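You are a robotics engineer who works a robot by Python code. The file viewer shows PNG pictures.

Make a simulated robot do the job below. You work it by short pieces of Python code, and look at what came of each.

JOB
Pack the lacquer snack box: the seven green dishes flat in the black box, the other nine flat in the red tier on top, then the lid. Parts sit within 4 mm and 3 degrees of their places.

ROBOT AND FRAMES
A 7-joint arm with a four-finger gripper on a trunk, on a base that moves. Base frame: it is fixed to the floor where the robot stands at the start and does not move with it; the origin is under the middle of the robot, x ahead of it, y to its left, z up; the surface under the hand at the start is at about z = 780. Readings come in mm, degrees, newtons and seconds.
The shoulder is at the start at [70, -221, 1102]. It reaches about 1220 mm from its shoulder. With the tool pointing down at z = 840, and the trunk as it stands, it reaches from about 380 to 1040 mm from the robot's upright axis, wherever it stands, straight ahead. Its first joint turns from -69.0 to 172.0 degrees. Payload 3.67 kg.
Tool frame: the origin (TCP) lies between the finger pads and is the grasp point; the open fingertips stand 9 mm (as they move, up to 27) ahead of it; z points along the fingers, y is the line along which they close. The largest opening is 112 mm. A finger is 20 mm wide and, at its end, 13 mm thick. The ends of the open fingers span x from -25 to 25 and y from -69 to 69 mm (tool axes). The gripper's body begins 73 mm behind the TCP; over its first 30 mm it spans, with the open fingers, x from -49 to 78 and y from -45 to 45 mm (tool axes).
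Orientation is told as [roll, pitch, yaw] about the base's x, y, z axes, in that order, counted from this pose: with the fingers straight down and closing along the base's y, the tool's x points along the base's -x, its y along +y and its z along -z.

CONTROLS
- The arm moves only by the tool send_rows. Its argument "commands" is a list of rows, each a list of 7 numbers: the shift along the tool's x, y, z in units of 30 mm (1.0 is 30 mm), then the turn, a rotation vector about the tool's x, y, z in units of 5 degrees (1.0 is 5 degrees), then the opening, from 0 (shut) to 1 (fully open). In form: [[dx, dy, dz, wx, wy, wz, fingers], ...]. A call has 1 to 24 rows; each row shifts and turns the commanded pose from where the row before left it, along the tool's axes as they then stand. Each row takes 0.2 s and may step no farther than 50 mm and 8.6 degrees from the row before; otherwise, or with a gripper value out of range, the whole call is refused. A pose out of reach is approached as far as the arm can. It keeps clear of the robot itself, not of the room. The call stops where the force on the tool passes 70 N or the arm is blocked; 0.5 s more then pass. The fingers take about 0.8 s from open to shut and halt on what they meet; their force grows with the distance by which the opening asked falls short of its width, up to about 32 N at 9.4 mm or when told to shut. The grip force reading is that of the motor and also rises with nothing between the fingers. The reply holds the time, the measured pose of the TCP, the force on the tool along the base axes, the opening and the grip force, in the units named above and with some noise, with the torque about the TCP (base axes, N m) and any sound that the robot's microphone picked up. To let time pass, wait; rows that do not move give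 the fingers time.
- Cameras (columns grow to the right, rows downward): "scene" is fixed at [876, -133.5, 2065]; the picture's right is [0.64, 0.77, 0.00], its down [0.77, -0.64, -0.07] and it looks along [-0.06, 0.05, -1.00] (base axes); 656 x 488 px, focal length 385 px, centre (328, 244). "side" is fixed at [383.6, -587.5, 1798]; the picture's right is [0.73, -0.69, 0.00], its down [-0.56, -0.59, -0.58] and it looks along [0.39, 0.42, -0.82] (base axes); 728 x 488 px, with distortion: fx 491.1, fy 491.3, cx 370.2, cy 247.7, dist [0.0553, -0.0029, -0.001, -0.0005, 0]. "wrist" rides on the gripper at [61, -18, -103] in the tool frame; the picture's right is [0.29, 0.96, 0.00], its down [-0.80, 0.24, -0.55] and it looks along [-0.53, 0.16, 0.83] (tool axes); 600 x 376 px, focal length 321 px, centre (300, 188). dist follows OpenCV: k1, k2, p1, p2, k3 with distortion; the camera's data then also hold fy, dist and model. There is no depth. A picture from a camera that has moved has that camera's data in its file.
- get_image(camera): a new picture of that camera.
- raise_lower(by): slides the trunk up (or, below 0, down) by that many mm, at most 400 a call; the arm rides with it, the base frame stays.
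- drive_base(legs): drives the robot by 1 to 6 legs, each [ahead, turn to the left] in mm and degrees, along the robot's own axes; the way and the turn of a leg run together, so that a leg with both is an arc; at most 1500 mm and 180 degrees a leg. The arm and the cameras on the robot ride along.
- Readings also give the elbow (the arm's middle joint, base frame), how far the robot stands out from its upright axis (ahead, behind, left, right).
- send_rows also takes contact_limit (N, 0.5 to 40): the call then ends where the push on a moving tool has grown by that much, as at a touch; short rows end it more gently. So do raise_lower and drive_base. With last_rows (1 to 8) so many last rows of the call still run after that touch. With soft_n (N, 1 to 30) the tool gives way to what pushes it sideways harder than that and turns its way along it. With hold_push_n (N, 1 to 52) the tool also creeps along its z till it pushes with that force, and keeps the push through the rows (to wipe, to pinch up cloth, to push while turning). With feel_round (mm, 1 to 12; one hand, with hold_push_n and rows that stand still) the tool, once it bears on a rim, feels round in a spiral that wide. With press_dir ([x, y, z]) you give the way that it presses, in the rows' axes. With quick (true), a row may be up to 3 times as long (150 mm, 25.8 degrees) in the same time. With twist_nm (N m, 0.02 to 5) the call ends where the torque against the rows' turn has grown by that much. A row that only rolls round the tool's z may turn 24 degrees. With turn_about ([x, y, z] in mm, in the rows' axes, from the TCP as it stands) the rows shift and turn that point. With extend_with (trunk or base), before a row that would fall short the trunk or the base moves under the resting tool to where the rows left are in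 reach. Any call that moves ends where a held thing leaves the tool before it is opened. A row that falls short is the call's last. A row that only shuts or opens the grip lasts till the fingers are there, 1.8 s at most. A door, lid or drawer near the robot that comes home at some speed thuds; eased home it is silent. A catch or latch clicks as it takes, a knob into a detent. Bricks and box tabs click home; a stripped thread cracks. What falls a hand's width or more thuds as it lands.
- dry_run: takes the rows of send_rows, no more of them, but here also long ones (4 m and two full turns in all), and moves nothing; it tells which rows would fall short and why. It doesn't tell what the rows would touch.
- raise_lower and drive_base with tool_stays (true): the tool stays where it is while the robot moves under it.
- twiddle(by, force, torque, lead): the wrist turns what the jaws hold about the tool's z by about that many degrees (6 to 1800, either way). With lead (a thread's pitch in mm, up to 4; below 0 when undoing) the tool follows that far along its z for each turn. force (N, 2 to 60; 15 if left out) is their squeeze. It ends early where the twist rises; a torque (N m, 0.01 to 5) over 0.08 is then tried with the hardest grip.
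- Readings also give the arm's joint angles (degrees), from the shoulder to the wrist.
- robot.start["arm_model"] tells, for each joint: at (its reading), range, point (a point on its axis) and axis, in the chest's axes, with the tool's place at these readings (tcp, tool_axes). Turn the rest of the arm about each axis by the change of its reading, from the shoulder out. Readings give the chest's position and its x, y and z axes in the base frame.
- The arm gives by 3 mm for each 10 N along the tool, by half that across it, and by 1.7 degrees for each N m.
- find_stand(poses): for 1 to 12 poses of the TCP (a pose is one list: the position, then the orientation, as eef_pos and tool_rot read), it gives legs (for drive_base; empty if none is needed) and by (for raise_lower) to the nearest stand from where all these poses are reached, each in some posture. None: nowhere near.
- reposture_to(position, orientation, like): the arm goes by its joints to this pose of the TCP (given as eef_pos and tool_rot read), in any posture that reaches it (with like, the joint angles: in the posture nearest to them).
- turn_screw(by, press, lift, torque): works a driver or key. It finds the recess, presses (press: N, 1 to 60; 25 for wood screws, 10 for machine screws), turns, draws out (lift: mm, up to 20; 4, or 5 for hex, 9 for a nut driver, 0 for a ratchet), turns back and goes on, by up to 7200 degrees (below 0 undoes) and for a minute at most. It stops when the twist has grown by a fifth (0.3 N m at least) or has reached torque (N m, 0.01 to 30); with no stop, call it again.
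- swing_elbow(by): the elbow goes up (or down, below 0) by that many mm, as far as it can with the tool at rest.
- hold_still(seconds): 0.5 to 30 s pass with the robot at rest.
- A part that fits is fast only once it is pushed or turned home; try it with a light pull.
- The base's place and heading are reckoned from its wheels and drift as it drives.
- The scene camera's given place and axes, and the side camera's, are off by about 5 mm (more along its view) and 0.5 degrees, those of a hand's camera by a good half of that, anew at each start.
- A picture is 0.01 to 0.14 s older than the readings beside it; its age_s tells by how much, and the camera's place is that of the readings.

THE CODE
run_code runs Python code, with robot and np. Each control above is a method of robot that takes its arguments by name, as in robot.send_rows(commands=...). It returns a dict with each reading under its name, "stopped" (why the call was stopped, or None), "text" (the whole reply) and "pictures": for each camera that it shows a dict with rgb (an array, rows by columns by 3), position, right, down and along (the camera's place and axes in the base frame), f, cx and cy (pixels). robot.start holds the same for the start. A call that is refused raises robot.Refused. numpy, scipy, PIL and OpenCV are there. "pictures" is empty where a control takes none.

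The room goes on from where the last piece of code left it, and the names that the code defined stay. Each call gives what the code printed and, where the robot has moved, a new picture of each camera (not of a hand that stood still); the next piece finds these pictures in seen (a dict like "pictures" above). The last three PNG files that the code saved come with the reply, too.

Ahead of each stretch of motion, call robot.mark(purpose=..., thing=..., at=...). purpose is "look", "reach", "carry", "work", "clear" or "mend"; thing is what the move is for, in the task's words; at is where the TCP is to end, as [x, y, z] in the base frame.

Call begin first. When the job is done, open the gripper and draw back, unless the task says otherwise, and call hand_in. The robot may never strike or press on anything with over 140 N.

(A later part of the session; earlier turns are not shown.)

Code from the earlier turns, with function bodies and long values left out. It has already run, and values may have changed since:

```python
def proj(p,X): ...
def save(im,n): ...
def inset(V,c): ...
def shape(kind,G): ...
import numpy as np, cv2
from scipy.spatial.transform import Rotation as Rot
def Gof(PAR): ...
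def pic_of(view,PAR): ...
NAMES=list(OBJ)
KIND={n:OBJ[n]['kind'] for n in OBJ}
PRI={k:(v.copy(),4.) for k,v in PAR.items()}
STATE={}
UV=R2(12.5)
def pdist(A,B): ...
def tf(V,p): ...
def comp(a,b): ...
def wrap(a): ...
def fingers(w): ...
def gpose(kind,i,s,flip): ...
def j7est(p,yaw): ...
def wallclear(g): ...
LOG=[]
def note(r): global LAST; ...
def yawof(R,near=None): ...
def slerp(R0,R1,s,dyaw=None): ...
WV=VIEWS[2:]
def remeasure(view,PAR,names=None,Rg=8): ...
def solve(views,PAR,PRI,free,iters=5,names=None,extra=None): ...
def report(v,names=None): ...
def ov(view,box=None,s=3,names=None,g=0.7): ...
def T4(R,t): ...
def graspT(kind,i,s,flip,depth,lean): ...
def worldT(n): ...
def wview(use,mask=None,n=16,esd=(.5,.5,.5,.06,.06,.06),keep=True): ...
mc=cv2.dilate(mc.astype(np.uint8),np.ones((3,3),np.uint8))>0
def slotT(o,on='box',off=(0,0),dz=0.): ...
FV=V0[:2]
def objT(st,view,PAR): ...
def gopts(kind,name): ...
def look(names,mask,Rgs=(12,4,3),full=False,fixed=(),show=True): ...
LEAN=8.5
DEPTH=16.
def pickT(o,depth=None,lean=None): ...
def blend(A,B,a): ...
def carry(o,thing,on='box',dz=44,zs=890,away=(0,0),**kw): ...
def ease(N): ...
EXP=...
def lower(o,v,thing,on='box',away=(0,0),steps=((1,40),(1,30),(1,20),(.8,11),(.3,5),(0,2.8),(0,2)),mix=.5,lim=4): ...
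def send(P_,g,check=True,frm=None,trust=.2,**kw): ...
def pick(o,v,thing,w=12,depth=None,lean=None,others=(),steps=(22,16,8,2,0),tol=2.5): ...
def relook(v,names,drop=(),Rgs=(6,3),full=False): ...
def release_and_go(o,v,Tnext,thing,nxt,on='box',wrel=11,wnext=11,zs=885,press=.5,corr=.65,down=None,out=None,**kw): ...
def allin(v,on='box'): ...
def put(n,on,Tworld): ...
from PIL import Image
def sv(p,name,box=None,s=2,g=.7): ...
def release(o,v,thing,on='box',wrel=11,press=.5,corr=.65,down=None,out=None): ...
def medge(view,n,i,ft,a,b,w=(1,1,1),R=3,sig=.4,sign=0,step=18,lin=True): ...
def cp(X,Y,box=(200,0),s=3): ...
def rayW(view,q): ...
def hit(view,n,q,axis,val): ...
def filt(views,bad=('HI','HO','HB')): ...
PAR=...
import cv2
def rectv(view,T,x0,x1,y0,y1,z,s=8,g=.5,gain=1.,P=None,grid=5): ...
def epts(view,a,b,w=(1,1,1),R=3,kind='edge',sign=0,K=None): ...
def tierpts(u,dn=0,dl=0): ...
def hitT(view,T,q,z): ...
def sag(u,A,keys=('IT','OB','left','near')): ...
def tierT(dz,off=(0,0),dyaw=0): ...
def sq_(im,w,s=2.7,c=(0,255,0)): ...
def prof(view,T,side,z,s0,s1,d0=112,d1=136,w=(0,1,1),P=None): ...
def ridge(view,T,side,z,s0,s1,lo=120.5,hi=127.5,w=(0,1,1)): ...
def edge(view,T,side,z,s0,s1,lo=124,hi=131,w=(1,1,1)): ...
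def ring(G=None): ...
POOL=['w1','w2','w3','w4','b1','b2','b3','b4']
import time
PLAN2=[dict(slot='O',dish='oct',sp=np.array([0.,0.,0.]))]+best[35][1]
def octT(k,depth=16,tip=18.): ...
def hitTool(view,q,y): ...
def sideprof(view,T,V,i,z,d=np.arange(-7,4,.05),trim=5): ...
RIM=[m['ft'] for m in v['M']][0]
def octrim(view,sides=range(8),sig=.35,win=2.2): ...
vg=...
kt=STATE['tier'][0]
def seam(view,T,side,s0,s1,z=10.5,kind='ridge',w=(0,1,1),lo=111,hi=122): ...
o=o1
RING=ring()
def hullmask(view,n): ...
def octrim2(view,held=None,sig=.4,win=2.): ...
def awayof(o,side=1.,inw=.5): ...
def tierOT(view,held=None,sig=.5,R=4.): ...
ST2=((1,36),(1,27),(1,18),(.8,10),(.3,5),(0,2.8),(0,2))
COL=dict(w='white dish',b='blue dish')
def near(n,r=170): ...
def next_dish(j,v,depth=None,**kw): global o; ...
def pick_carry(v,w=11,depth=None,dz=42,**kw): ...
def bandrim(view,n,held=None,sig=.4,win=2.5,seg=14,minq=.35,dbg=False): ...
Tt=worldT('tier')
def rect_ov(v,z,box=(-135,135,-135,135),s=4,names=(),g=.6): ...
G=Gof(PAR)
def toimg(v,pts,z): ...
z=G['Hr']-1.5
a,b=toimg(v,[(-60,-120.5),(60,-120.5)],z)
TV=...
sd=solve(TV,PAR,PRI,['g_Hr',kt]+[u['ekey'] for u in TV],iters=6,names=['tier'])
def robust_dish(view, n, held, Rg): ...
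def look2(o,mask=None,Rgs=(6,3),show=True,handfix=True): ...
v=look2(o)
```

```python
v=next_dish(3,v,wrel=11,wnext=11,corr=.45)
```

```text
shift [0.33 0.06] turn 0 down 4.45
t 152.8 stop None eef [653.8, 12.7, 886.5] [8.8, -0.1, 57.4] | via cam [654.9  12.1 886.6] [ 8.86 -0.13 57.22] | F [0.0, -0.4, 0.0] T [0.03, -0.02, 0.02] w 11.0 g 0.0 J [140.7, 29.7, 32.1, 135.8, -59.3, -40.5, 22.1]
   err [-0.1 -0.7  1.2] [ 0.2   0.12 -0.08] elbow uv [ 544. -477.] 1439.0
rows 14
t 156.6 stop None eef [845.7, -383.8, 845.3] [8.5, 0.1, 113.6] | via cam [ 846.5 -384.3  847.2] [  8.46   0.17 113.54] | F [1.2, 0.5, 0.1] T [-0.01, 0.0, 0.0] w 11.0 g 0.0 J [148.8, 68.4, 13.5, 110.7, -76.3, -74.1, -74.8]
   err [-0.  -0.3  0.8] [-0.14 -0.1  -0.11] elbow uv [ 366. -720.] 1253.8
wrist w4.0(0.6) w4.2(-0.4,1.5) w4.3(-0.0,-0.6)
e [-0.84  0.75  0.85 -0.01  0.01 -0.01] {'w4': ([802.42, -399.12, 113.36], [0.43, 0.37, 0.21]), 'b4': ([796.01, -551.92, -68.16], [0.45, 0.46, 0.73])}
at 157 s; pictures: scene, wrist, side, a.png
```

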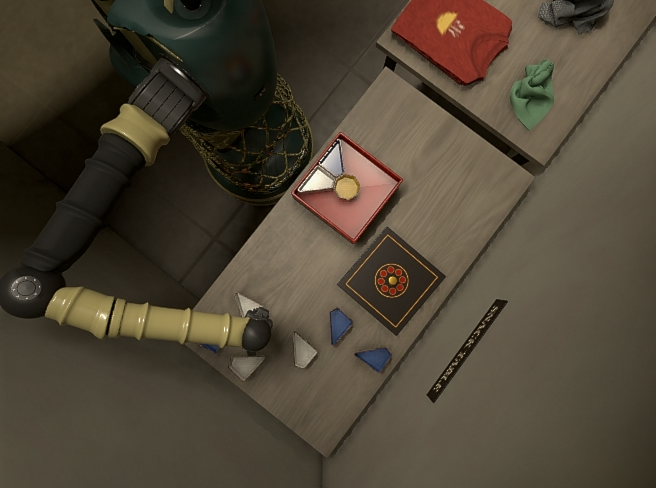

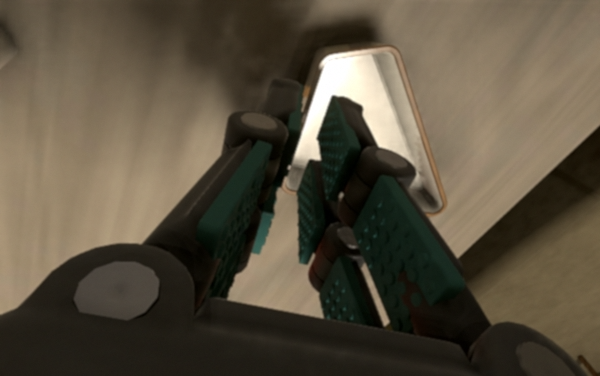

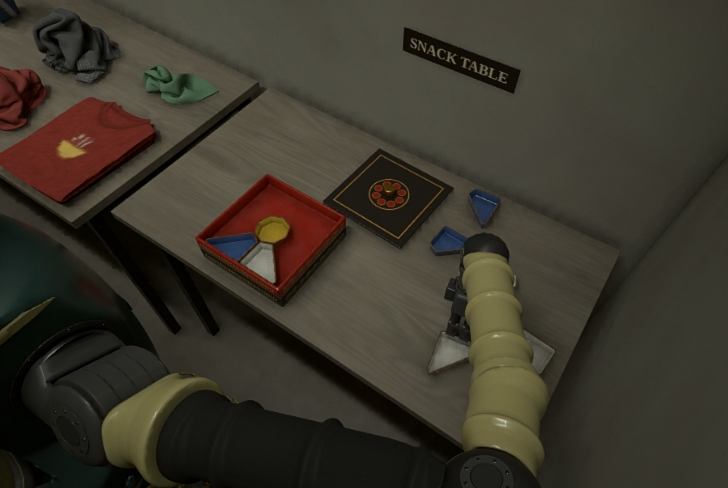

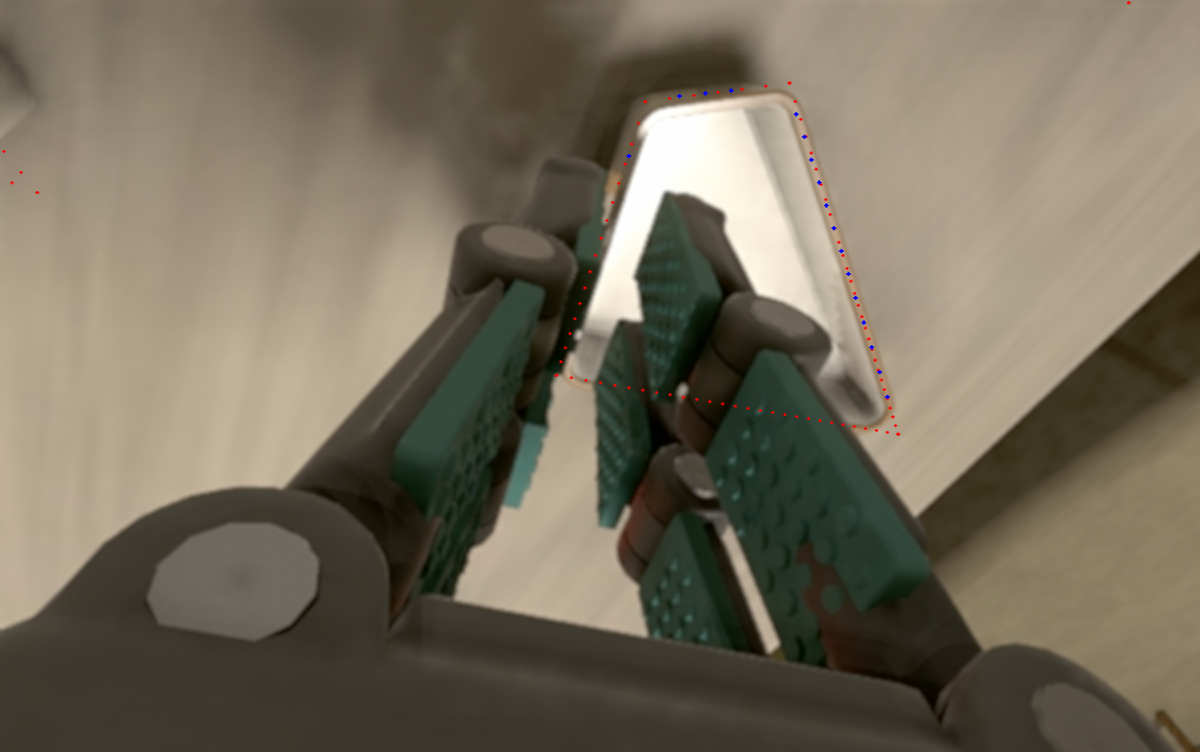

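```python
AM=robot.start['arm_model'];print(AM if not isinstance(AM,dict) else {k:x for k,x in AM.items()})
print(LAST['text'])
print(LOG[-1].keys())
```

```text
{'at': [162.72, -8.24, 45.27, 110.24, -8.35, -52.09, 50.61], 'range': [[-66.0, 170.0], [-23.0, 147.0], [-147.0, 147.0], [2.0, 144.0], [-164.0, 164.0], [-115.0, 115.0], [-172.0, 172.0]], 'point': [[69.9, -136.1, 0.1], [69.9, -221.4, 0.1], [115.7, -199.0, 147.5], [246.1, -121.1, 480.3], [341.2, -13.6, 414.5], [504.6, 185.5, 214.1], [504.6, 185.5, 159.1]], 'axis': [[0.0, -1.0, 0.0001], [0.9549, 0.0, -0.2969], [0.2938, 0.1434, 0.945], [-0.7083, 0.6965, 0.1145], [0.5006, 0.61, -0.6142], [0.7731, -0.6343, 0.0001], [0.0002, 0.0001, -1.0]], 'slides': [False, False, False, False, False, False, False], 'tcp': [504.6, 185.5, -7.4], 'tool_axes': [[-1.0, -0.0004, -0.0002], [-0.0004, 1.0, 0.0001], [0.0002, 0.0001, -1.0]]}
time: 156.6
eef_pos: [845.7, -383.8, 845.3]
tool_rot: [8.5, 0.1, 113.6]
force: [1.2, 0.5, 0.1]
torque: [-0.01, 0.0, 0.0]
width: 11.0
grip_force: 0.0
joint angles: [148.8, 68.4, 13.5, 110.7, -76.3, -74.1, -74.8]
elbow: [513.5, -623.3, 1253.8]
joints allow a turn about the tool's z of: [350.0, -90.0]
trunk travel left (down, up): [-551.0, 289.0]
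robot x, y, heading: [158.9, 21.4, 12.7]
stands out: [678.0, 280.0, 300.0, 795.0]
chest position: [159.0, 16.4, 1102.2]
chest axes: [[0.975, 0.2224, -0.0003], [-0.2224, 0.975, 0.0007], [0.0004, -0.0007, 1.0]]
dict_keys(['stopped', 'time', 'eef_pos', 'tool_rot', 'force', 'torque', 'width', 'grip_force', 'joint angles', 'elbow', "joints allow a turn about the tool's z of", 'trunk travel left (down, up)', 'robot x, y, heading', 'stands out', 'chest position', 'chest axes', 'Rt', 'tt', 'err', 'er'])
at 157 s; pictures: none, as the robot has not moved
```

```python
AP=np.array(AM['point']);AA=np.array(AM['axis']);A0=np.array(AM['at']);RNG=np.array(AM['range'])
def fk(q,Tc):
    T=np.eye(4);pts=[];axs=[]
    for i in range(7):
        pts.append(T[:3,:3]@AP[i]+T[:3,3]);axs.append(T[:3,:3]@AA[i]);R=Rot.from_rotvec(AA[i]/np.linalg.norm(AA[i])*np.radians(q[i]-A0[i])).as_matrix();T=T@T4(R,AP[i]-R@AP[i])
    Tt=Tc@T@T4(np.array(AM['tool_axes']).T,AM['tcp']);pts=np.array(pts)@Tc[:3,:3].T+Tc[:3,3];axs=np.array(axs)@Tc[:3,:3].T
    return Tt,pts,axs
def chestT(l): return T4(np.array(l['chest axes']).T,l['chest position'])
def swivel(q,Tc):
    Tt,p,a=fk(q,Tc);S,E,W=p[1],p[3],p[5];n=(W-S)/np.linalg.norm(W-S);u=np.array([0,0,1.]);u-=n*(u@n);u/=np.linalg.norm(u);r=np.cross(n,u);return np.degrees(np.arctan2((E-S)@r,(E-S)@u))
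def track(q,Tc,Ts,w=np.ones(7),k0=0.,qref=None,sub=3):
    q=np.array(q,float);out=[]
    for Tg in Ts:
        for it in range(sub):
            Tt,p,a=fk(q,Tc);J=np.vstack([np.cross(a,Tt[:3,3]-p).T,a.T*300]);e=np.r_[Tg[:3,3]-Tt[:3,3],Rot.from_matrix(Tg[:3,:3]@Tt[:3,:3].T).as_rotvec()*300]
            Jw=J/w;Jp=np.linalg.pinv(Jw);dq=(Jp@e)/w
            if k0 and it==0: dq+=((np.eye(7)-Jp@Jw)@(w*np.radians(qref-q)*k0))/w
            q=q+np.degrees(dq)
        out.append(q.copy())
    return out
LG=[l for l in LOG if 'joint angles' in l and abs(l['robot x, y, heading'][0]-159)<3]
prev=None;PAIRS=[]
for l in LG:
    q=np.array(l['joint angles']);Tc=chestT(l);Tt,p,a=fk(q,Tc)
    if prev is not None and np.linalg.norm(np.array(l['eef_pos'])-prev['eef_pos'])>120:
        q0=np.array(prev['joint angles']);T0=fk(q0,Tc)[0];dy=wrap(l['tool_rot'][2]-prev['tool_rot'][2])
        Ts=[T4(slerp(T0[:3,:3],Tt[:3,:3],s,dy),T0[:3,3]+(Tt[:3,3]-T0[:3,3])*s) for s in np.linspace(0,1,16)[1:]]
        qp=track(q0,Tc,Ts)[-1];PAIRS.append((q0,q,Tc,Ts))
        print((np.array(l['eef_pos'][:2])@UV).round(),round(l['tool_rot'][2]),'sw from',round(swivel(q0,Tc)),'to',round(swivel(q,Tc)),'pinv',round(swivel(qp,Tc)),'elbow err',np.linalg.norm(p[3]-l['elbow']).round(),q.round())
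    prev=l
```

```text
[784. 159.] -34 sw from 7 to 12 pinv -3 elbow err 3.0 [138. -15.  34. 102. -20. -36.  99.]
[751. -13.] 58 sw from 11 to 43 pinv 43 elbow err 1.0 [129.  19.  43. 118. -56. -46.  23.]
[1042. -662.] 8 sw from 43 to 39 pinv 39 elbow err 5.0 [116.  42.  24.  59. -52. -65.   2.]
[ 770. -117.] 57 sw from 37 to 35 pinv 34 elbow err 3.0 [136.  19.  33. 124. -72. -45.  32.]
[1039.  309.] 68 sw from 35 to 53 pinv 55 elbow err 2.0 [ 95. -22.  56.  25. -46. -82. -13.]
[ 652. -122.] 147 sw from 53 to 59 pinv 55 elbow err 4.0 [123.  36.  52. 133. -75. -67. -51.]
[659. 172.] 60 sw from 58 to 42 pinv 46 elbow err 3.0 [125.   0.  54. 115. -56. -42.  39.]
[675. -94.] 58 sw from 41 to 46 pinv 45 elbow err 4.0 [132.  29.  40. 131. -65. -45.  28.]
[1105.    7.] 112 sw from 47 to 57 pinv 57 elbow err 3.0 [100.   4.  57.  48. -56. -82. -64.]
[740. -91.] 147 sw from 56 to 59 pinv 57 elbow err 5.0 [119.  31.  54. 120. -72. -69. -58.]
[1090.  159.] 110 sw from 58 to 57 pinv 58 elbow err 4.0 [ 96. -11.  58.  32. -54. -86. -60.]
[772. -59.] 103 sw from 56 to 54 pinv 53 elbow err 2.0 [121.  27.  50. 115. -62. -61. -22.]
[888. 240.] 107 sw from 54 to 48 pinv 48 elbow err 2.0 [114.  -5.  56.  85. -68. -58. -16.]
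[771. -43.] 102 sw from 47 to 46 pinv 44 elbow err 3.0 [128.  22.  45. 123. -80. -50.  -4.]
[ 834. -341.] 105 sw from 45 to 57 pinv 57 elbow err 3.0 [132.  50.  34. 113. -72. -62. -47.]
[834. -61.] 103 sw from 56 to 49 pinv 49 elbow err 3.0 [124.  23.  46. 110. -64. -56. -24.]
[932.  97.] 64 sw from 49 to 41 pinv 41 elbow err 2.0 [119.   4.  46.  87. -53. -56.   9.]
[708. -60.] 35 sw from 40 to 29 pinv 28 elbow err 3.0 [142.  13.  33. 128. -55. -36.  47.]
[ 910. -685.] -30 sw from 28 to 29 pinv 28 elbow err 2.0 [133.  42.   2.  79. -45. -58.  40.]
[641.   9.] -33 sw from 27 to 13 pinv 13 elbow err 2.0 [150.  -4.  34. 127. -26. -37. 101.]
[1080. -538.] -38 sw from 13 to 34 pinv 35 elbow err 2.0 [118.  36.  20.  64. -34. -54.  47.]
[ 641. -129.] 57 sw from 34 to 43 pinv 41 elbow err 1.0 [142.  31.  34. 136. -58. -43.  22.]
[ 743. -558.] 114 sw from 41 to 64 pinv 61 elbow err 1.0 [149.  68.  14. 111. -76. -74. -75.]
at 157 s; pictures: none, as the robot has not moved
```

```python
import itertools,heapq
Tc=chestT(LAST);qnow=np.array(LAST['joint angles']);ynow=LAST['tool_rot'][2]
def move_sim(q,y0,T1,y1):
    T0=fk(q,Tc)[0];n=14;Ts=[]
    for s in np.linspace(0,1,n+1)[1:]:
        p=T0[:3,3]+(T1[:3,3]-T0[:3,3])*s;p[2]=p[2] if s==1 else 918;Ts.append(T4(slerp(T0[:3,:3],T1[:3,:3],s,y1-y0),p))
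    qs=track(q,Tc,Ts,sub=2);ev=min((fk(x,Tc)[1][3][:2]@UV)[1] for x in qs[::2]+qs[-1:]);mg=min(min((x-RNG[:,0]).min(),(RNG[:,1]-x).min()) for x in qs)
    return qs[-1],ev,mg
def placeT(oo,depth=16): return slotT(oo,'tier')@graspT(KIND[oo['dish']],oo['side'],oo['s'],oo['flip'],depth,LEAN)
Tq=placeT(o);yq=ynow+wrap(yawof(Tq[:3,:3])-ynow);q1,ev,mg=move_sim(qnow,ynow,Tq,yq);print('now',round(yq),ev.round(),mg.round(),q1.round())
ORDER=['B3','A3','B0','A0','B1'];G=Gof(PAR)
tabp={n:tf(shape(KIND[n],G),PAR[STATE[n][0]]) for n in NAMES if STATE[n][1]=='table' and n!=o['dish']}
def mkopt(slot,d,side,fl):
    k=KIND[d];s=dict(gopts(k,slot))[side];oo=dict(slot=slot,dish=d,side=side,s=s,flip=fl,sp=RING[slot][1][0].copy());gp=comp(PAR[STATE[d][0]],gpose(k,side,s,fl));oo['gp']=gp
    oo['blk']={n for n in tabp if n!=d and np.linalg.norm(tabp[n].mean(0)-gp[:2])<260 and min(pdist(tf(f,gp),tabp[n]) for f in fingers(12))<4}
    oo['Tp']=pickT(oo);oo['Tq']=placeT(oo);gl=gp.copy();gl[:2]-=oo['Tp'][:2,2]*150;oo['wall']=wallclear(gl);return oo
OPT={(sl,d,sd_,fl):mkopt(sl,d,sd_,fl) for sl in ORDER for d in ['b4','w3','b2','w2','b1'] if KIND[d][1]==sl[0] for sd_ in(0,2) for fl in(0,1)}
heap=[(0.,0,0,4,[],q1,yq,None)];cnt=0;sols=[];t0=time.time()
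while heap and len(sols)<8 and time.time()-t0<200:
    c,_,lo,hi,seq,q,y,pend=heapq.heappop(heap)
    if pend:
        oo,yp,yq_=pend;qa,e1,m1=move_sim(q,y,oo['Tp'],yp)
        if e1<-700 or m1<6: continue
        qb,e2,m2=move_sim(qa,yp,oo['Tq'],yq_)
        if m2<6 or e2<-705: continue
        seq=seq+[dict(oo,yp=yp,yq=yq_,ev=e1,mg=min(m1,m2),qa=qa,qb=qb)];q,y=qb,yq_
        if len(seq)==5: sols.append((c,seq));continue
    used={s_['dish'] for s_ in seq}
    for sl,sd_,l2,h2 in [(ORDER[lo],2,lo+1,hi),(ORDER[hi],0,lo,hi-1)]:
        for (a,d,b,fl),oo in OPT.items():
            if a!=sl or b!=sd_ or d in used or oo['blk']-used or oo['wall']<25: continue
            for k in(-360,0,360):
                yp=y+wrap(yawof(oo['Tp'][:3,:3])-y)+k;yq_=yp+wrap(yawof(oo['Tq'][:3,:3])-yp)
                if abs(j7est(oo['gp'],yp))>160 or abs(j7est(oo['Tq'][:2,3],yq_))>160: continue
                d1,d2=abs(yp-y),abs(yq_-yp);cnt+=1
                heapq.heappush(heap,(c+d1+d2+2*max(d1-125,0)+2*max(d2-125,0),cnt,l2,h2,seq,q,y,(oo,yp,yq_)))
for c,seq in sols[:5]:
    print('cost',round(c))
    for s_ in seq: print('   ',s_['dish'],s_['slot'],'side',s_['side'],'flip',s_['flip'],round(s_['yp']),round(s_['yq']),'elbow',round(s_['ev']),'joint margin',round(s_['mg']),'wall',round(s_['wall']))
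```

```text
now 102 -709.0 16.0 [128.  13.  46. 119. -54. -50. -16.]
cost 779
    b2 B1 side 0 flip 0 -37 57 elbow -509 joint margin 25 wall 211
    w2 A0 side 0 flip 0 100 12 elbow -618 joint margin 26 wall 162
    b4 B3 side 2 flip 1 -68 -78 elbow -589 joint margin 10 wall 68
    b1 B0 side 0 flip 0 -120 -33 elbow -315 joint margin 19 wall 36
    w3 A3 side 2 flip 1 52 -33 elbow -688 joint margin 7 wall 63
cost 856
    b4 B3 side 2 flip 1 -68 -78 elbow -585 joint margin 8 wall 68
    w3 A3 side 2 flip 1 52 -33 elbow -678 joint margin 7 wall 63
    b2 B1 side 0 flip 0 -37 57 elbow -531 joint margin 24 wall 211
    w2 A0 side 0 flip 0 100 12 elbow -626 joint margin 26 wall 162
    b1 B0 side 0 flip 1 60 147 elbow -510 joint margin 20 wall 63
cost 877
    b2 B1 side 0 flip 0 -37 57 elbow -509 joint margin 25 wall 211
    w2 A0 side 0 flip 0 100 12 elbow -618 joint margin 26 wall 162
    b4 B3 side 2 flip 1 -68 -78 elbow -589 joint margin 10 wall 68
    w3 A3 side 2 flip 1 52 -33 elbow -681 joint margin 7 wall 63
    b1 B0 side 0 flip 0 -120 -33 elbow -338 joint margin 20 wall 36
cost 883
    b2 B1 side 0 flip 0 -37 57 elbow -509 joint margin 25 wall 211
    w2 A0 side 0 flip 0 100 12 elbow -618 joint margin 26 wall 162
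    b4 B3 side 2 flip 1 -68 -78 elbow -589 joint margin 10 wall 68
    w3 A3 side 2 flip 1 52 -33 elbow -681 joint margin 7 wall 63
    b1 B0 side 0 flip 1 60 147 elbow -496 joint margin 20 wall 63
cost 885
    b2 B3 side 2 flip 1 8 -78 elbow -448 joint margin 18 wall 192
    b1 B1 side 0 flip 0 -120 57 elbow -306 joint margin 19 wall 36
    w3 A3 side 2 flip 1 52 -33 elbow -699 joint margin 6 wall 63
    b4 B0 side 2 flip 1 -68 12 elbow -632 joint margin 7 wall 68
    w2 A0 side 0 flip 0 100 12 elbow -628 joint margin 26 wall 162
at 157 s; pictures: none, as the robot has not moved
```

```python
PLAN2=PLAN2[:4]+[{k_:s_[k_] for k_ in('slot','dish','side','s','flip','sp','yp','yq')} for s_ in sols[0][1]]
for s_ in sols[0][1]: print(s_['dish'],s_['qa'].round(),s_['qb'].round())
def pick_carry(v,w=11,depth=None,dz=42,**kw):
    global vg
    th=COL[o['dish'][0]];k=pick(o,v,th,w=w,depth=depth,others=near(o['dish']),**kw)
    if not k: print('NO GRIP');return None
    vg=look([o['dish']],mc,Rgs=(3,3));save(ov(vg,s=2,names=[o['dish']]),'b.png')
    if np.abs(PAR[k]/PRI[k][1]).max()>2.5: print('IN-HAND FIT ODD');return None
    r=carry(o,th,on='tier',dz=dz,zs=922+(DEPTH-(depth or DEPTH)),away=awayof(o),nup=5);print('away',awayof(o).round(2))
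    return None if r['stopped'] else look2(o)
v=pick_carry(v)
```

```text
b2 [133.  32.   4.  96. -31. -34.  54.] [130.  13.  39. 113. -45. -42.  15.]
w2 [118.  49.  33.  76. -59. -71. -77.] [137.  14.  28. 118. -43. -31.  52.]
b4 [150.  41. -25. 103. -37. -42.  68.] [147.  -0.  12. 126. -10. -30. 110.]
b1 [121.   8.  -8.  73.  -3. -41. 124.] [145.   6.  15. 124. -30. -17.  82.]
w3 [154.  59.  -7. 103. -75. -48. -23.] [141.   6.  20. 117. -35. -39.  88.]
t 158.2 stop None eef [843.9, -385.7, 816.6] [8.6, 0.1, 113.6] | via cam [ 842.3 -387.2  818.5] [  8.53   0.17 113.51] | F [-1.3, -0.4, 0.1] T [0.0, 0.02, -0.02] w 11.0 g 0.1 J [145.5, 68.8, 14.0, 110.4, -78.0, -71.7, -74.5]
   err [-0.9  0.2  0.6] [-0.23 -0.08  0.1 ] elbow uv [ 372. -717.] 1245.4
wrist w4.0(0.0) w4.2(-0.2,0.5) w4.3(3.8,-0.6)
e [ 0.11 -0.02  0.03 -0.   -0.01 -0.01] {'w4': ([802.44, -399.11, 113.52], [0.11, 0.09, 0.13]), 'b4': ([796.01, -551.92, -68.16], [0.45, 0.46, 0.73])}
left over [ 0.05 -0.38 -0.18]
t 158.7 stop None eef [844.7, -386.2, 818.6] [8.6, -0.1, 113.6] | via cam [ 843.8 -386.1  818.4] [  8.55  -0.22 113.5 ] | F [-0.1, 1.4, 1.1] T [0.15, 0.0, 0.03] w 3.1 g 29.3 J [145.5, 68.9, 14.0, 110.2, -77.5, -71.8, -74.9]
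   > mean force: [-0.17, 0.41, 0.65]
wrist w4.0(0.6,-0.3) w4.3(0.4,-0.3)
e [ 0.  0.  0. -0.  0.  0.] {'w4': ([0.95, 0.12, 0.21, 0.46, -0.34, 0.12], [0.29, 0.23, 0.75, 1.58, 0.76, 0.27])}
rows 18
t 162.8 stop None eef [688.4, 176.9, 910.0] [8.9, 0.3, 102.3] | via cam [688.4 179.  908.6] [  9.01   0.32 102.26] | F [-0.8, -0.1, -0.9] T [0.01, -0.04, 0.0] w 3.1 g 28.7 J [130.4, 14.9, 48.3, 117.7, -50.3, -53.6, -18.6]
   err [0.6 1.8 0.9] [-0.02  0.05 -0.21] elbow uv [ 634. -344.] 1414.0
away [ 1.  -0.5]
wrist b3.1(-0.2,0.1) b3.2(0.0,-0.1) oct.3(-0.1,0.1) tier.2OT(-0.0,0.2) tier.3OT(0.1,0.0)
held: wrist w4.0(1.4,0.5) w4.3(-0.5,-2.6)
e [ 0.19  0.17  0.18 -0.   -0.01  0.01] tier [704.79  95.47  12.3 ]
oct off [ 0.44 -0.02] yaw 0.23 z 10.9 tilt [-0.  0.] want [0. 0.]
b3 off [-0.66  1.23] yaw -0.17 z 10.9 tilt [-0.  0.] want [0. 0.]
w1 off [-0.41  0.01] yaw -0.04 z 10.9 tilt [-0.  0.] want [0. 0.]
w4 off [2.19 1.41] yaw -0.2 z 54.04 tilt [-0.01  0.04] want [0. 0.]
at 163 s; pictures: scene, wrist, side, b.png, a.png
```

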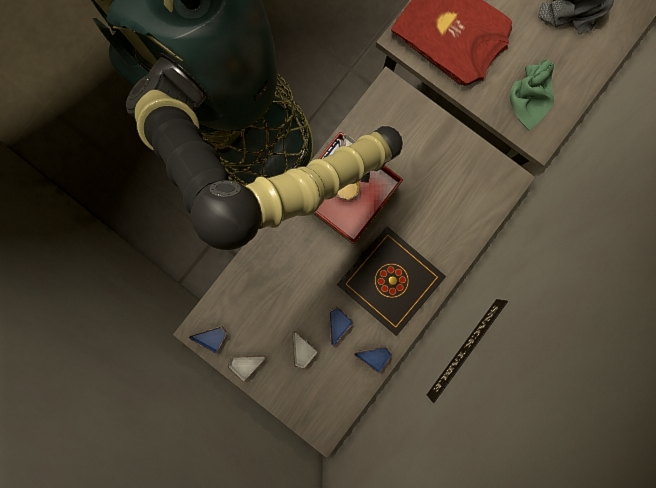

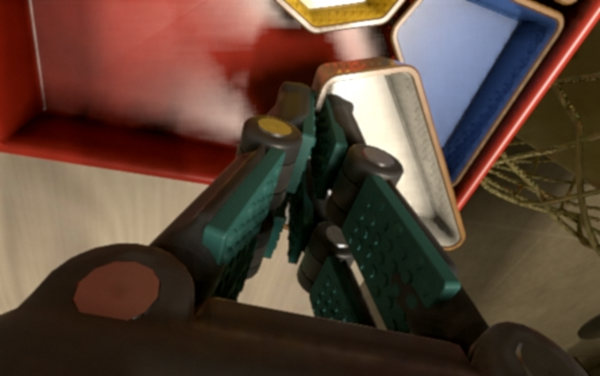

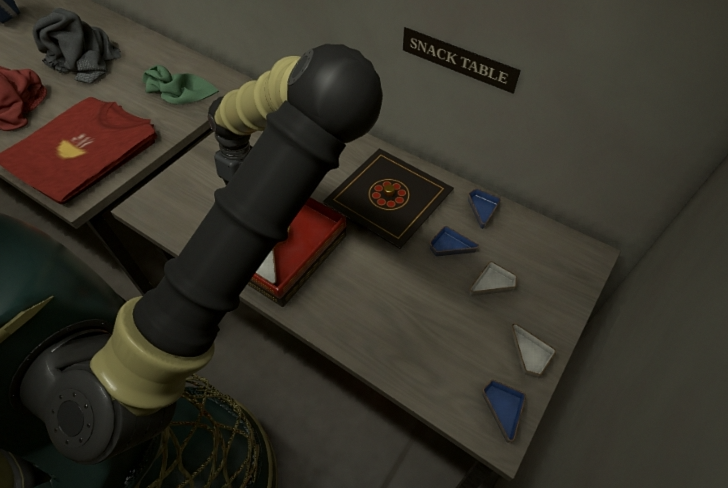

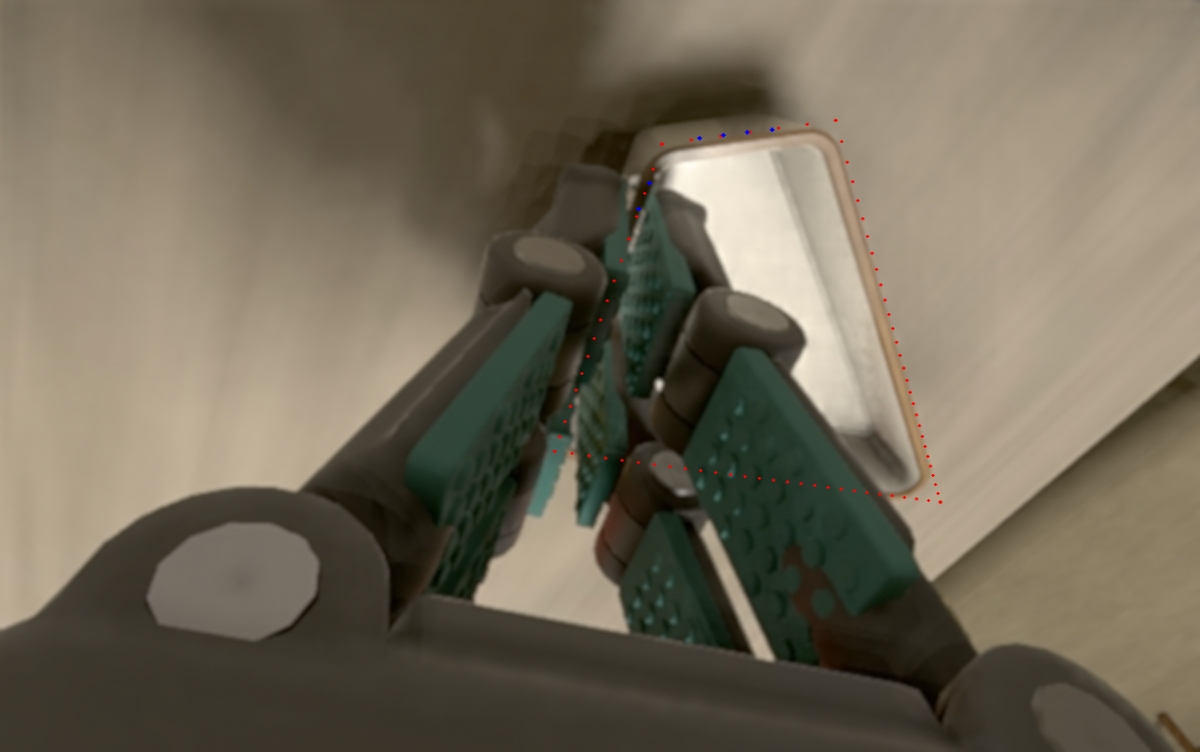

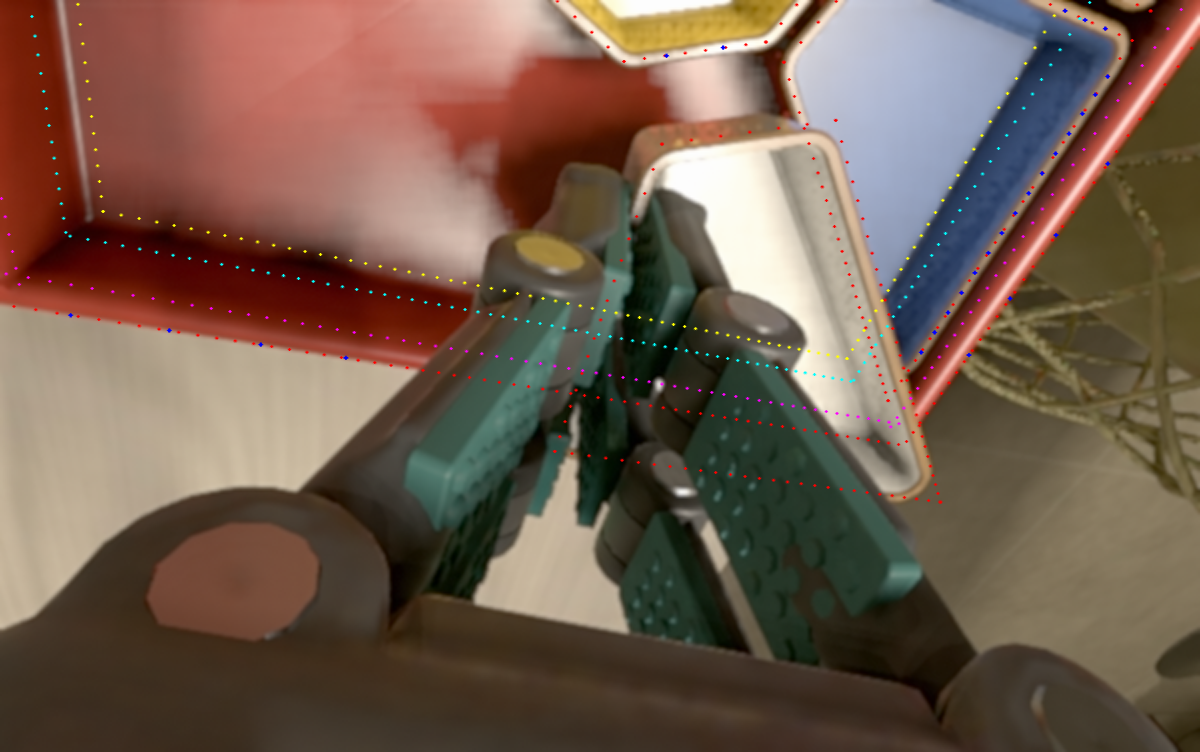

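```python
def innerrim(view,n,held=None,win=2.6,dbg=False,sig=.35,seg=14):
    """rim line from the rim's inner edge (gold -> glaze), by the blue/red ratio"""
    G=Gof(PAR);V=shape(KIND[n],G);To=T4(*objT(view['state'][n],view,PAR));out=[]
    return out
def showrect(v,n,s=7,pad=8,g=.8):
    G=Gof(PAR);V=shape(KIND[n],G);Tn=T4(*objT(v['state'][n],v,PAR));lo=V.min(0)-pad;hi=V.max(0)+pad;lo=np.floor(lo);hi=np.ceil(hi)
    im=rectv(v,Tn,lo[0],hi[0],lo[1],hi[1],G['H']-1.7,s=s,g=g,grid=10);Vi=inset(V,1.7)
    for i in range(len(Vi)):
        a,b=Vi[i],Vi[(i+1)%len(Vi)]
        for t in np.arange(0,1,2.5/np.linalg.norm(b-a)):
            q=a+(b-a)*t;cv2.circle(im,(int(round((q[0]-lo[0])*s-.5)),int(round((hi[1]-q[1])*s-.5))),1,(0,200,0),-1)
    return im
kh=STATE['w4'][0]
vg['M']=[];u=dict(v);u['M']=[]
for it in range(3):
    bandrim(vg,'w4','w4',win=3 if it==0 else 1.5,dbg=it==0);bandrim(u,'w4','w4',win=3 if it==0 else 1.5,dbg=it==0)
    sd=solve([vg,u],PAR,PRI,[kh],iters=5,names=['w4']);report(vg);report(u);print(PAR[kh].round(2))
Image.fromarray(np.hstack([showrect(vg,'w4'),showrect(v,'w4')])).save('a.png')
```

```text
w4 2 20 [ 2.72 -3.35  3.1 ]
w4 2 34 [ 2.78 -3.4   3.2 ]
w4 2 48 [ 2.35 -3.43  3.25]
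w4 2 62 [ 2.62 -3.53  3.25]
w4 2 75 [ 2.75 -3.63  3.25]
w4 2 89 [ 2.91 -3.73  3.25]
w4 2 103 [ 2.7  -3.78  3.25]
w4 3 6 [ 3.11 -1.75  3.  ]
w4 2 20 [ 3.12 -3.3   3.3 ]
w4 2 34 [ 2.35 -3.38  3.25]
w4 2 48 [ 3.54 -3.45  3.3 ]
w4 2 62 [ 4.03 -3.03  2.45]
w4 2 75 [ 3.17 -3.75  3.  ]
w4 2 89 [ 2.89 -3.28  2.35]
w4 2 103 [ 3.8  -3.35  2.4 ]
w4 3 6 [ 2.95 -1.95  2.6 ]
wrist w4.2(-0.2,1.2) w4.3(-0.4)
wrist w4.2(-0.3,0.0) w4.3(0.2)
[-0.14 -0.37  0.97  2.47 -0.86 -0.24]
wrist w4.2(-0.3,2.4) w4.3(-0.6)
wrist w4.2(-0.4,0.1) w4.3(0.2)
[-0.14 -0.37  0.96  2.53 -0.84 -0.22]
wrist w4.2(-0.3,2.4) w4.3(-0.5)
wrist w4.2(-0.4,0.1) w4.3(0.2)
[-0.12 -0.37  0.96  2.53 -0.85 -0.22]
at 163 s; pictures: a.png
```

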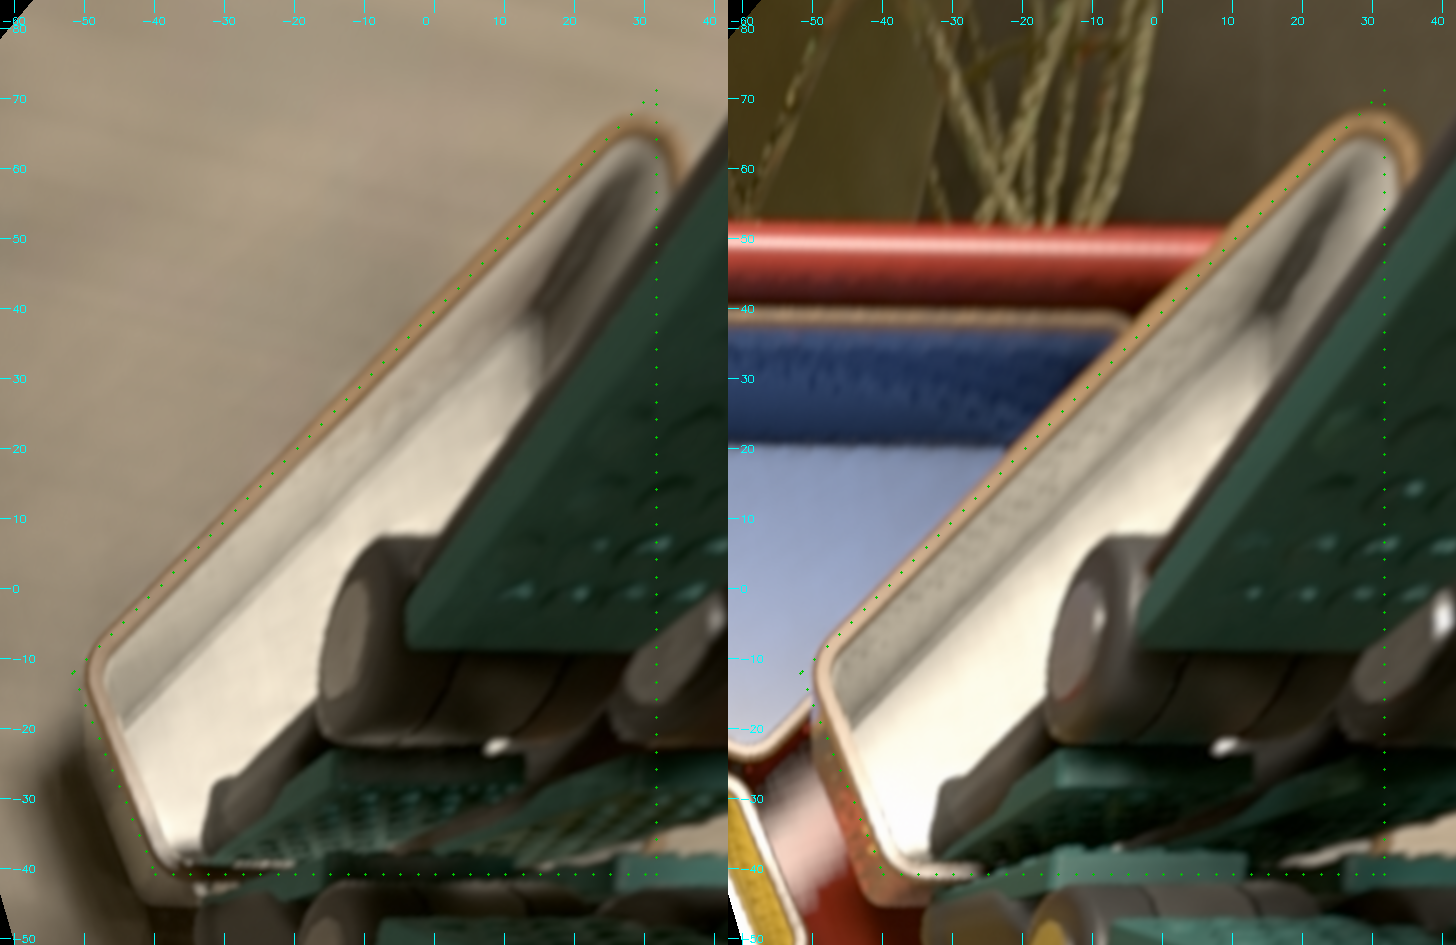

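```python
def setpts(view,n,i,pts,sig=.4):
    G=Gof(PAR);To=T4(*objT(view['state'][n],view,PAR));P_=np.c_[np.array(pts,float),np.full(len(pts),G['H']-1.7)]
    view['M']=[m for m in view['M'] if (m['n'],m['i'])!=(n,i)]+[dict(n=n,i=i,ft=RIM,q=proj(pic_of(view,PAR),P_@To[:3,:3].T+To[:3,3]),off=0,sig=sig*np.sqrt((len(pts)+2)/2.5),man=True)]
def rp(X,Y,x0=0): return (-62+(X-x0)/7,84-Y/7)
u['M']=[m for m in u['M'] if m['i']==2]
setpts(u,'w4',3,[rp(838,735,728),rp(868,815,728)],sig=.6);setpts(u,'w4',0,[rp(935,872,728),rp(965,872,728)],sig=.7);setpts(u,'w4',1,[rp(1411,180,728)],sig=1.2)
PAR[kh][:]=0;PRI[kh]=(np.zeros(6),np.array([2.5,.3,.8,1.2,.8,.3]))
sd=solve([u],PAR,PRI,[kh],iters=6,names=['w4']);report(u);print(PAR[kh].round(2),sd[kh].round(2))
vg['M']=[]
Image.fromarray(np.hstack([showrect(vg,'w4'),showrect(v,'w4')])).save('a.png');allin(v,'tier')
```

```text
wrist w4.2(-0.1,0.2) w4.3(0.2,-0.5) w4.0(0.1,0.1) w4.1(0.1)
[-0.99 -0.09  0.39  0.83 -0.21  0.06] [0.22 0.2  0.67 0.56 0.6  0.2 ]
oct off [ 0.44 -0.02] yaw 0.23 z 10.9 tilt [-0.  0.] want [0. 0.]
b3 off [-0.66  1.23] yaw -0.17 z 10.9 tilt [-0.  0.] want [0. 0.]
w1 off [-0.41  0.01] yaw -0.04 z 10.9 tilt [-0.  0.] want [0. 0.]
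w4 off [2.46 3.27] yaw -0.12 z 53.55 tilt [-0.13 -0.32] want [0. 0.]
at 163 s; pictures: a.png
```

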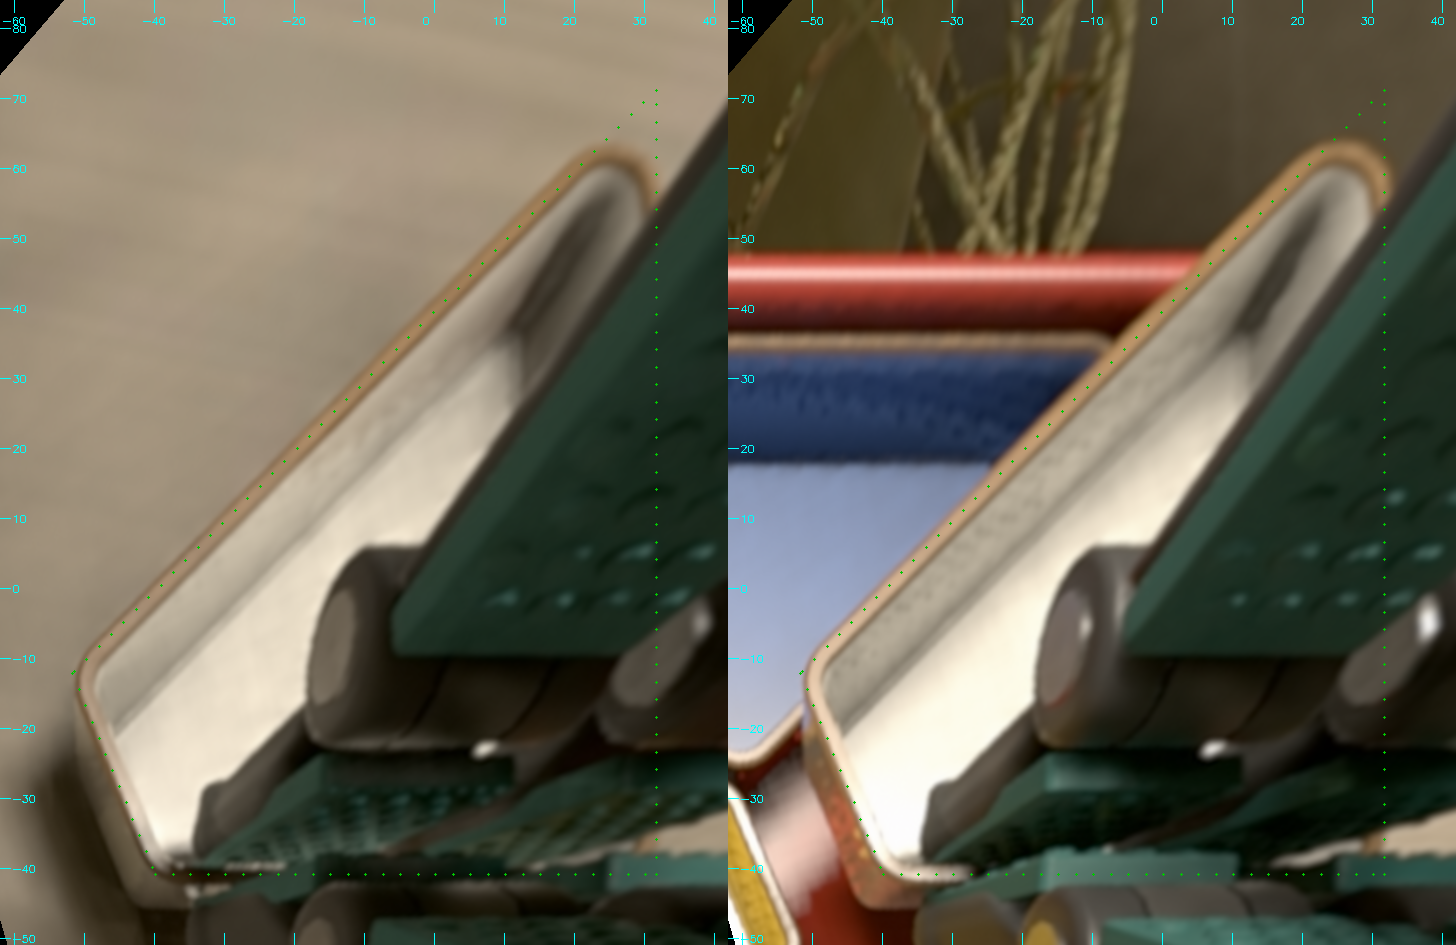

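```python
v['M']=[m for m in v['M'] if m['n']!='w4']
EXP['A1']=np.array([.2,0.])
r=lower(o,v,COL[o['dish'][0]],on='tier',away=awayof(o),steps=ST2,mix=.75)
v=look2(o)
Image.fromarray(rect_ov(v,G['flr']+G['H']-1.7+1,box=(-135,40,-20,135),s=6,names=['oct','b3','w4','w1'])).save('b.png')
```

```text
t 165.8 stop None eef [686.3, 173.1, 867.7] [9.6, 0.3, 102.5] | via cam [686.6 173.  868.6] [  9.61   0.22 102.25] | F [-0.4, -0.8, -1.4] T [-0.02, -0.03, -0.01] w 3.1 g 28.9 J [128.0, 13.4, 45.8, 118.1, -52.2, -50.0, -18.0]
   err [-0.4 -0.2  0.3] [-0.09  0.3  -0.26] elbow uv [ 649. -329.] 1397.3
wrist b3.1(0.2,-0.2) b3.2(0.0,-0.4) oct.2(0.1) tier.2OT(-0.0) tier.3OT(0.2,0.0)
held: wrist w4.0(1.6) w4.2(0.1,2.8)
e [0.16 0.37 0.19 0.   0.   0.01] tier [704.8   95.47  12.29]
oct off [ 0.18 -0.15] yaw 0.25 z 10.9 tilt [-0.  0.] want [0. 0.]
b3 off [-0.68  1.21] yaw -0.21 z 10.9 tilt [-0.  0.] want [0. 0.]
w1 off [-0.41  0.  ] yaw -0.04 z 10.9 tilt [-0.  0.] want [0. 0.]
w4 off [-0.88 -0.79] yaw -0.12 z 12.86 tilt [-0.02  0.29] want [0.2 0. ]
at 166 s; pictures: scene, wrist, side, a.png, b.png
```

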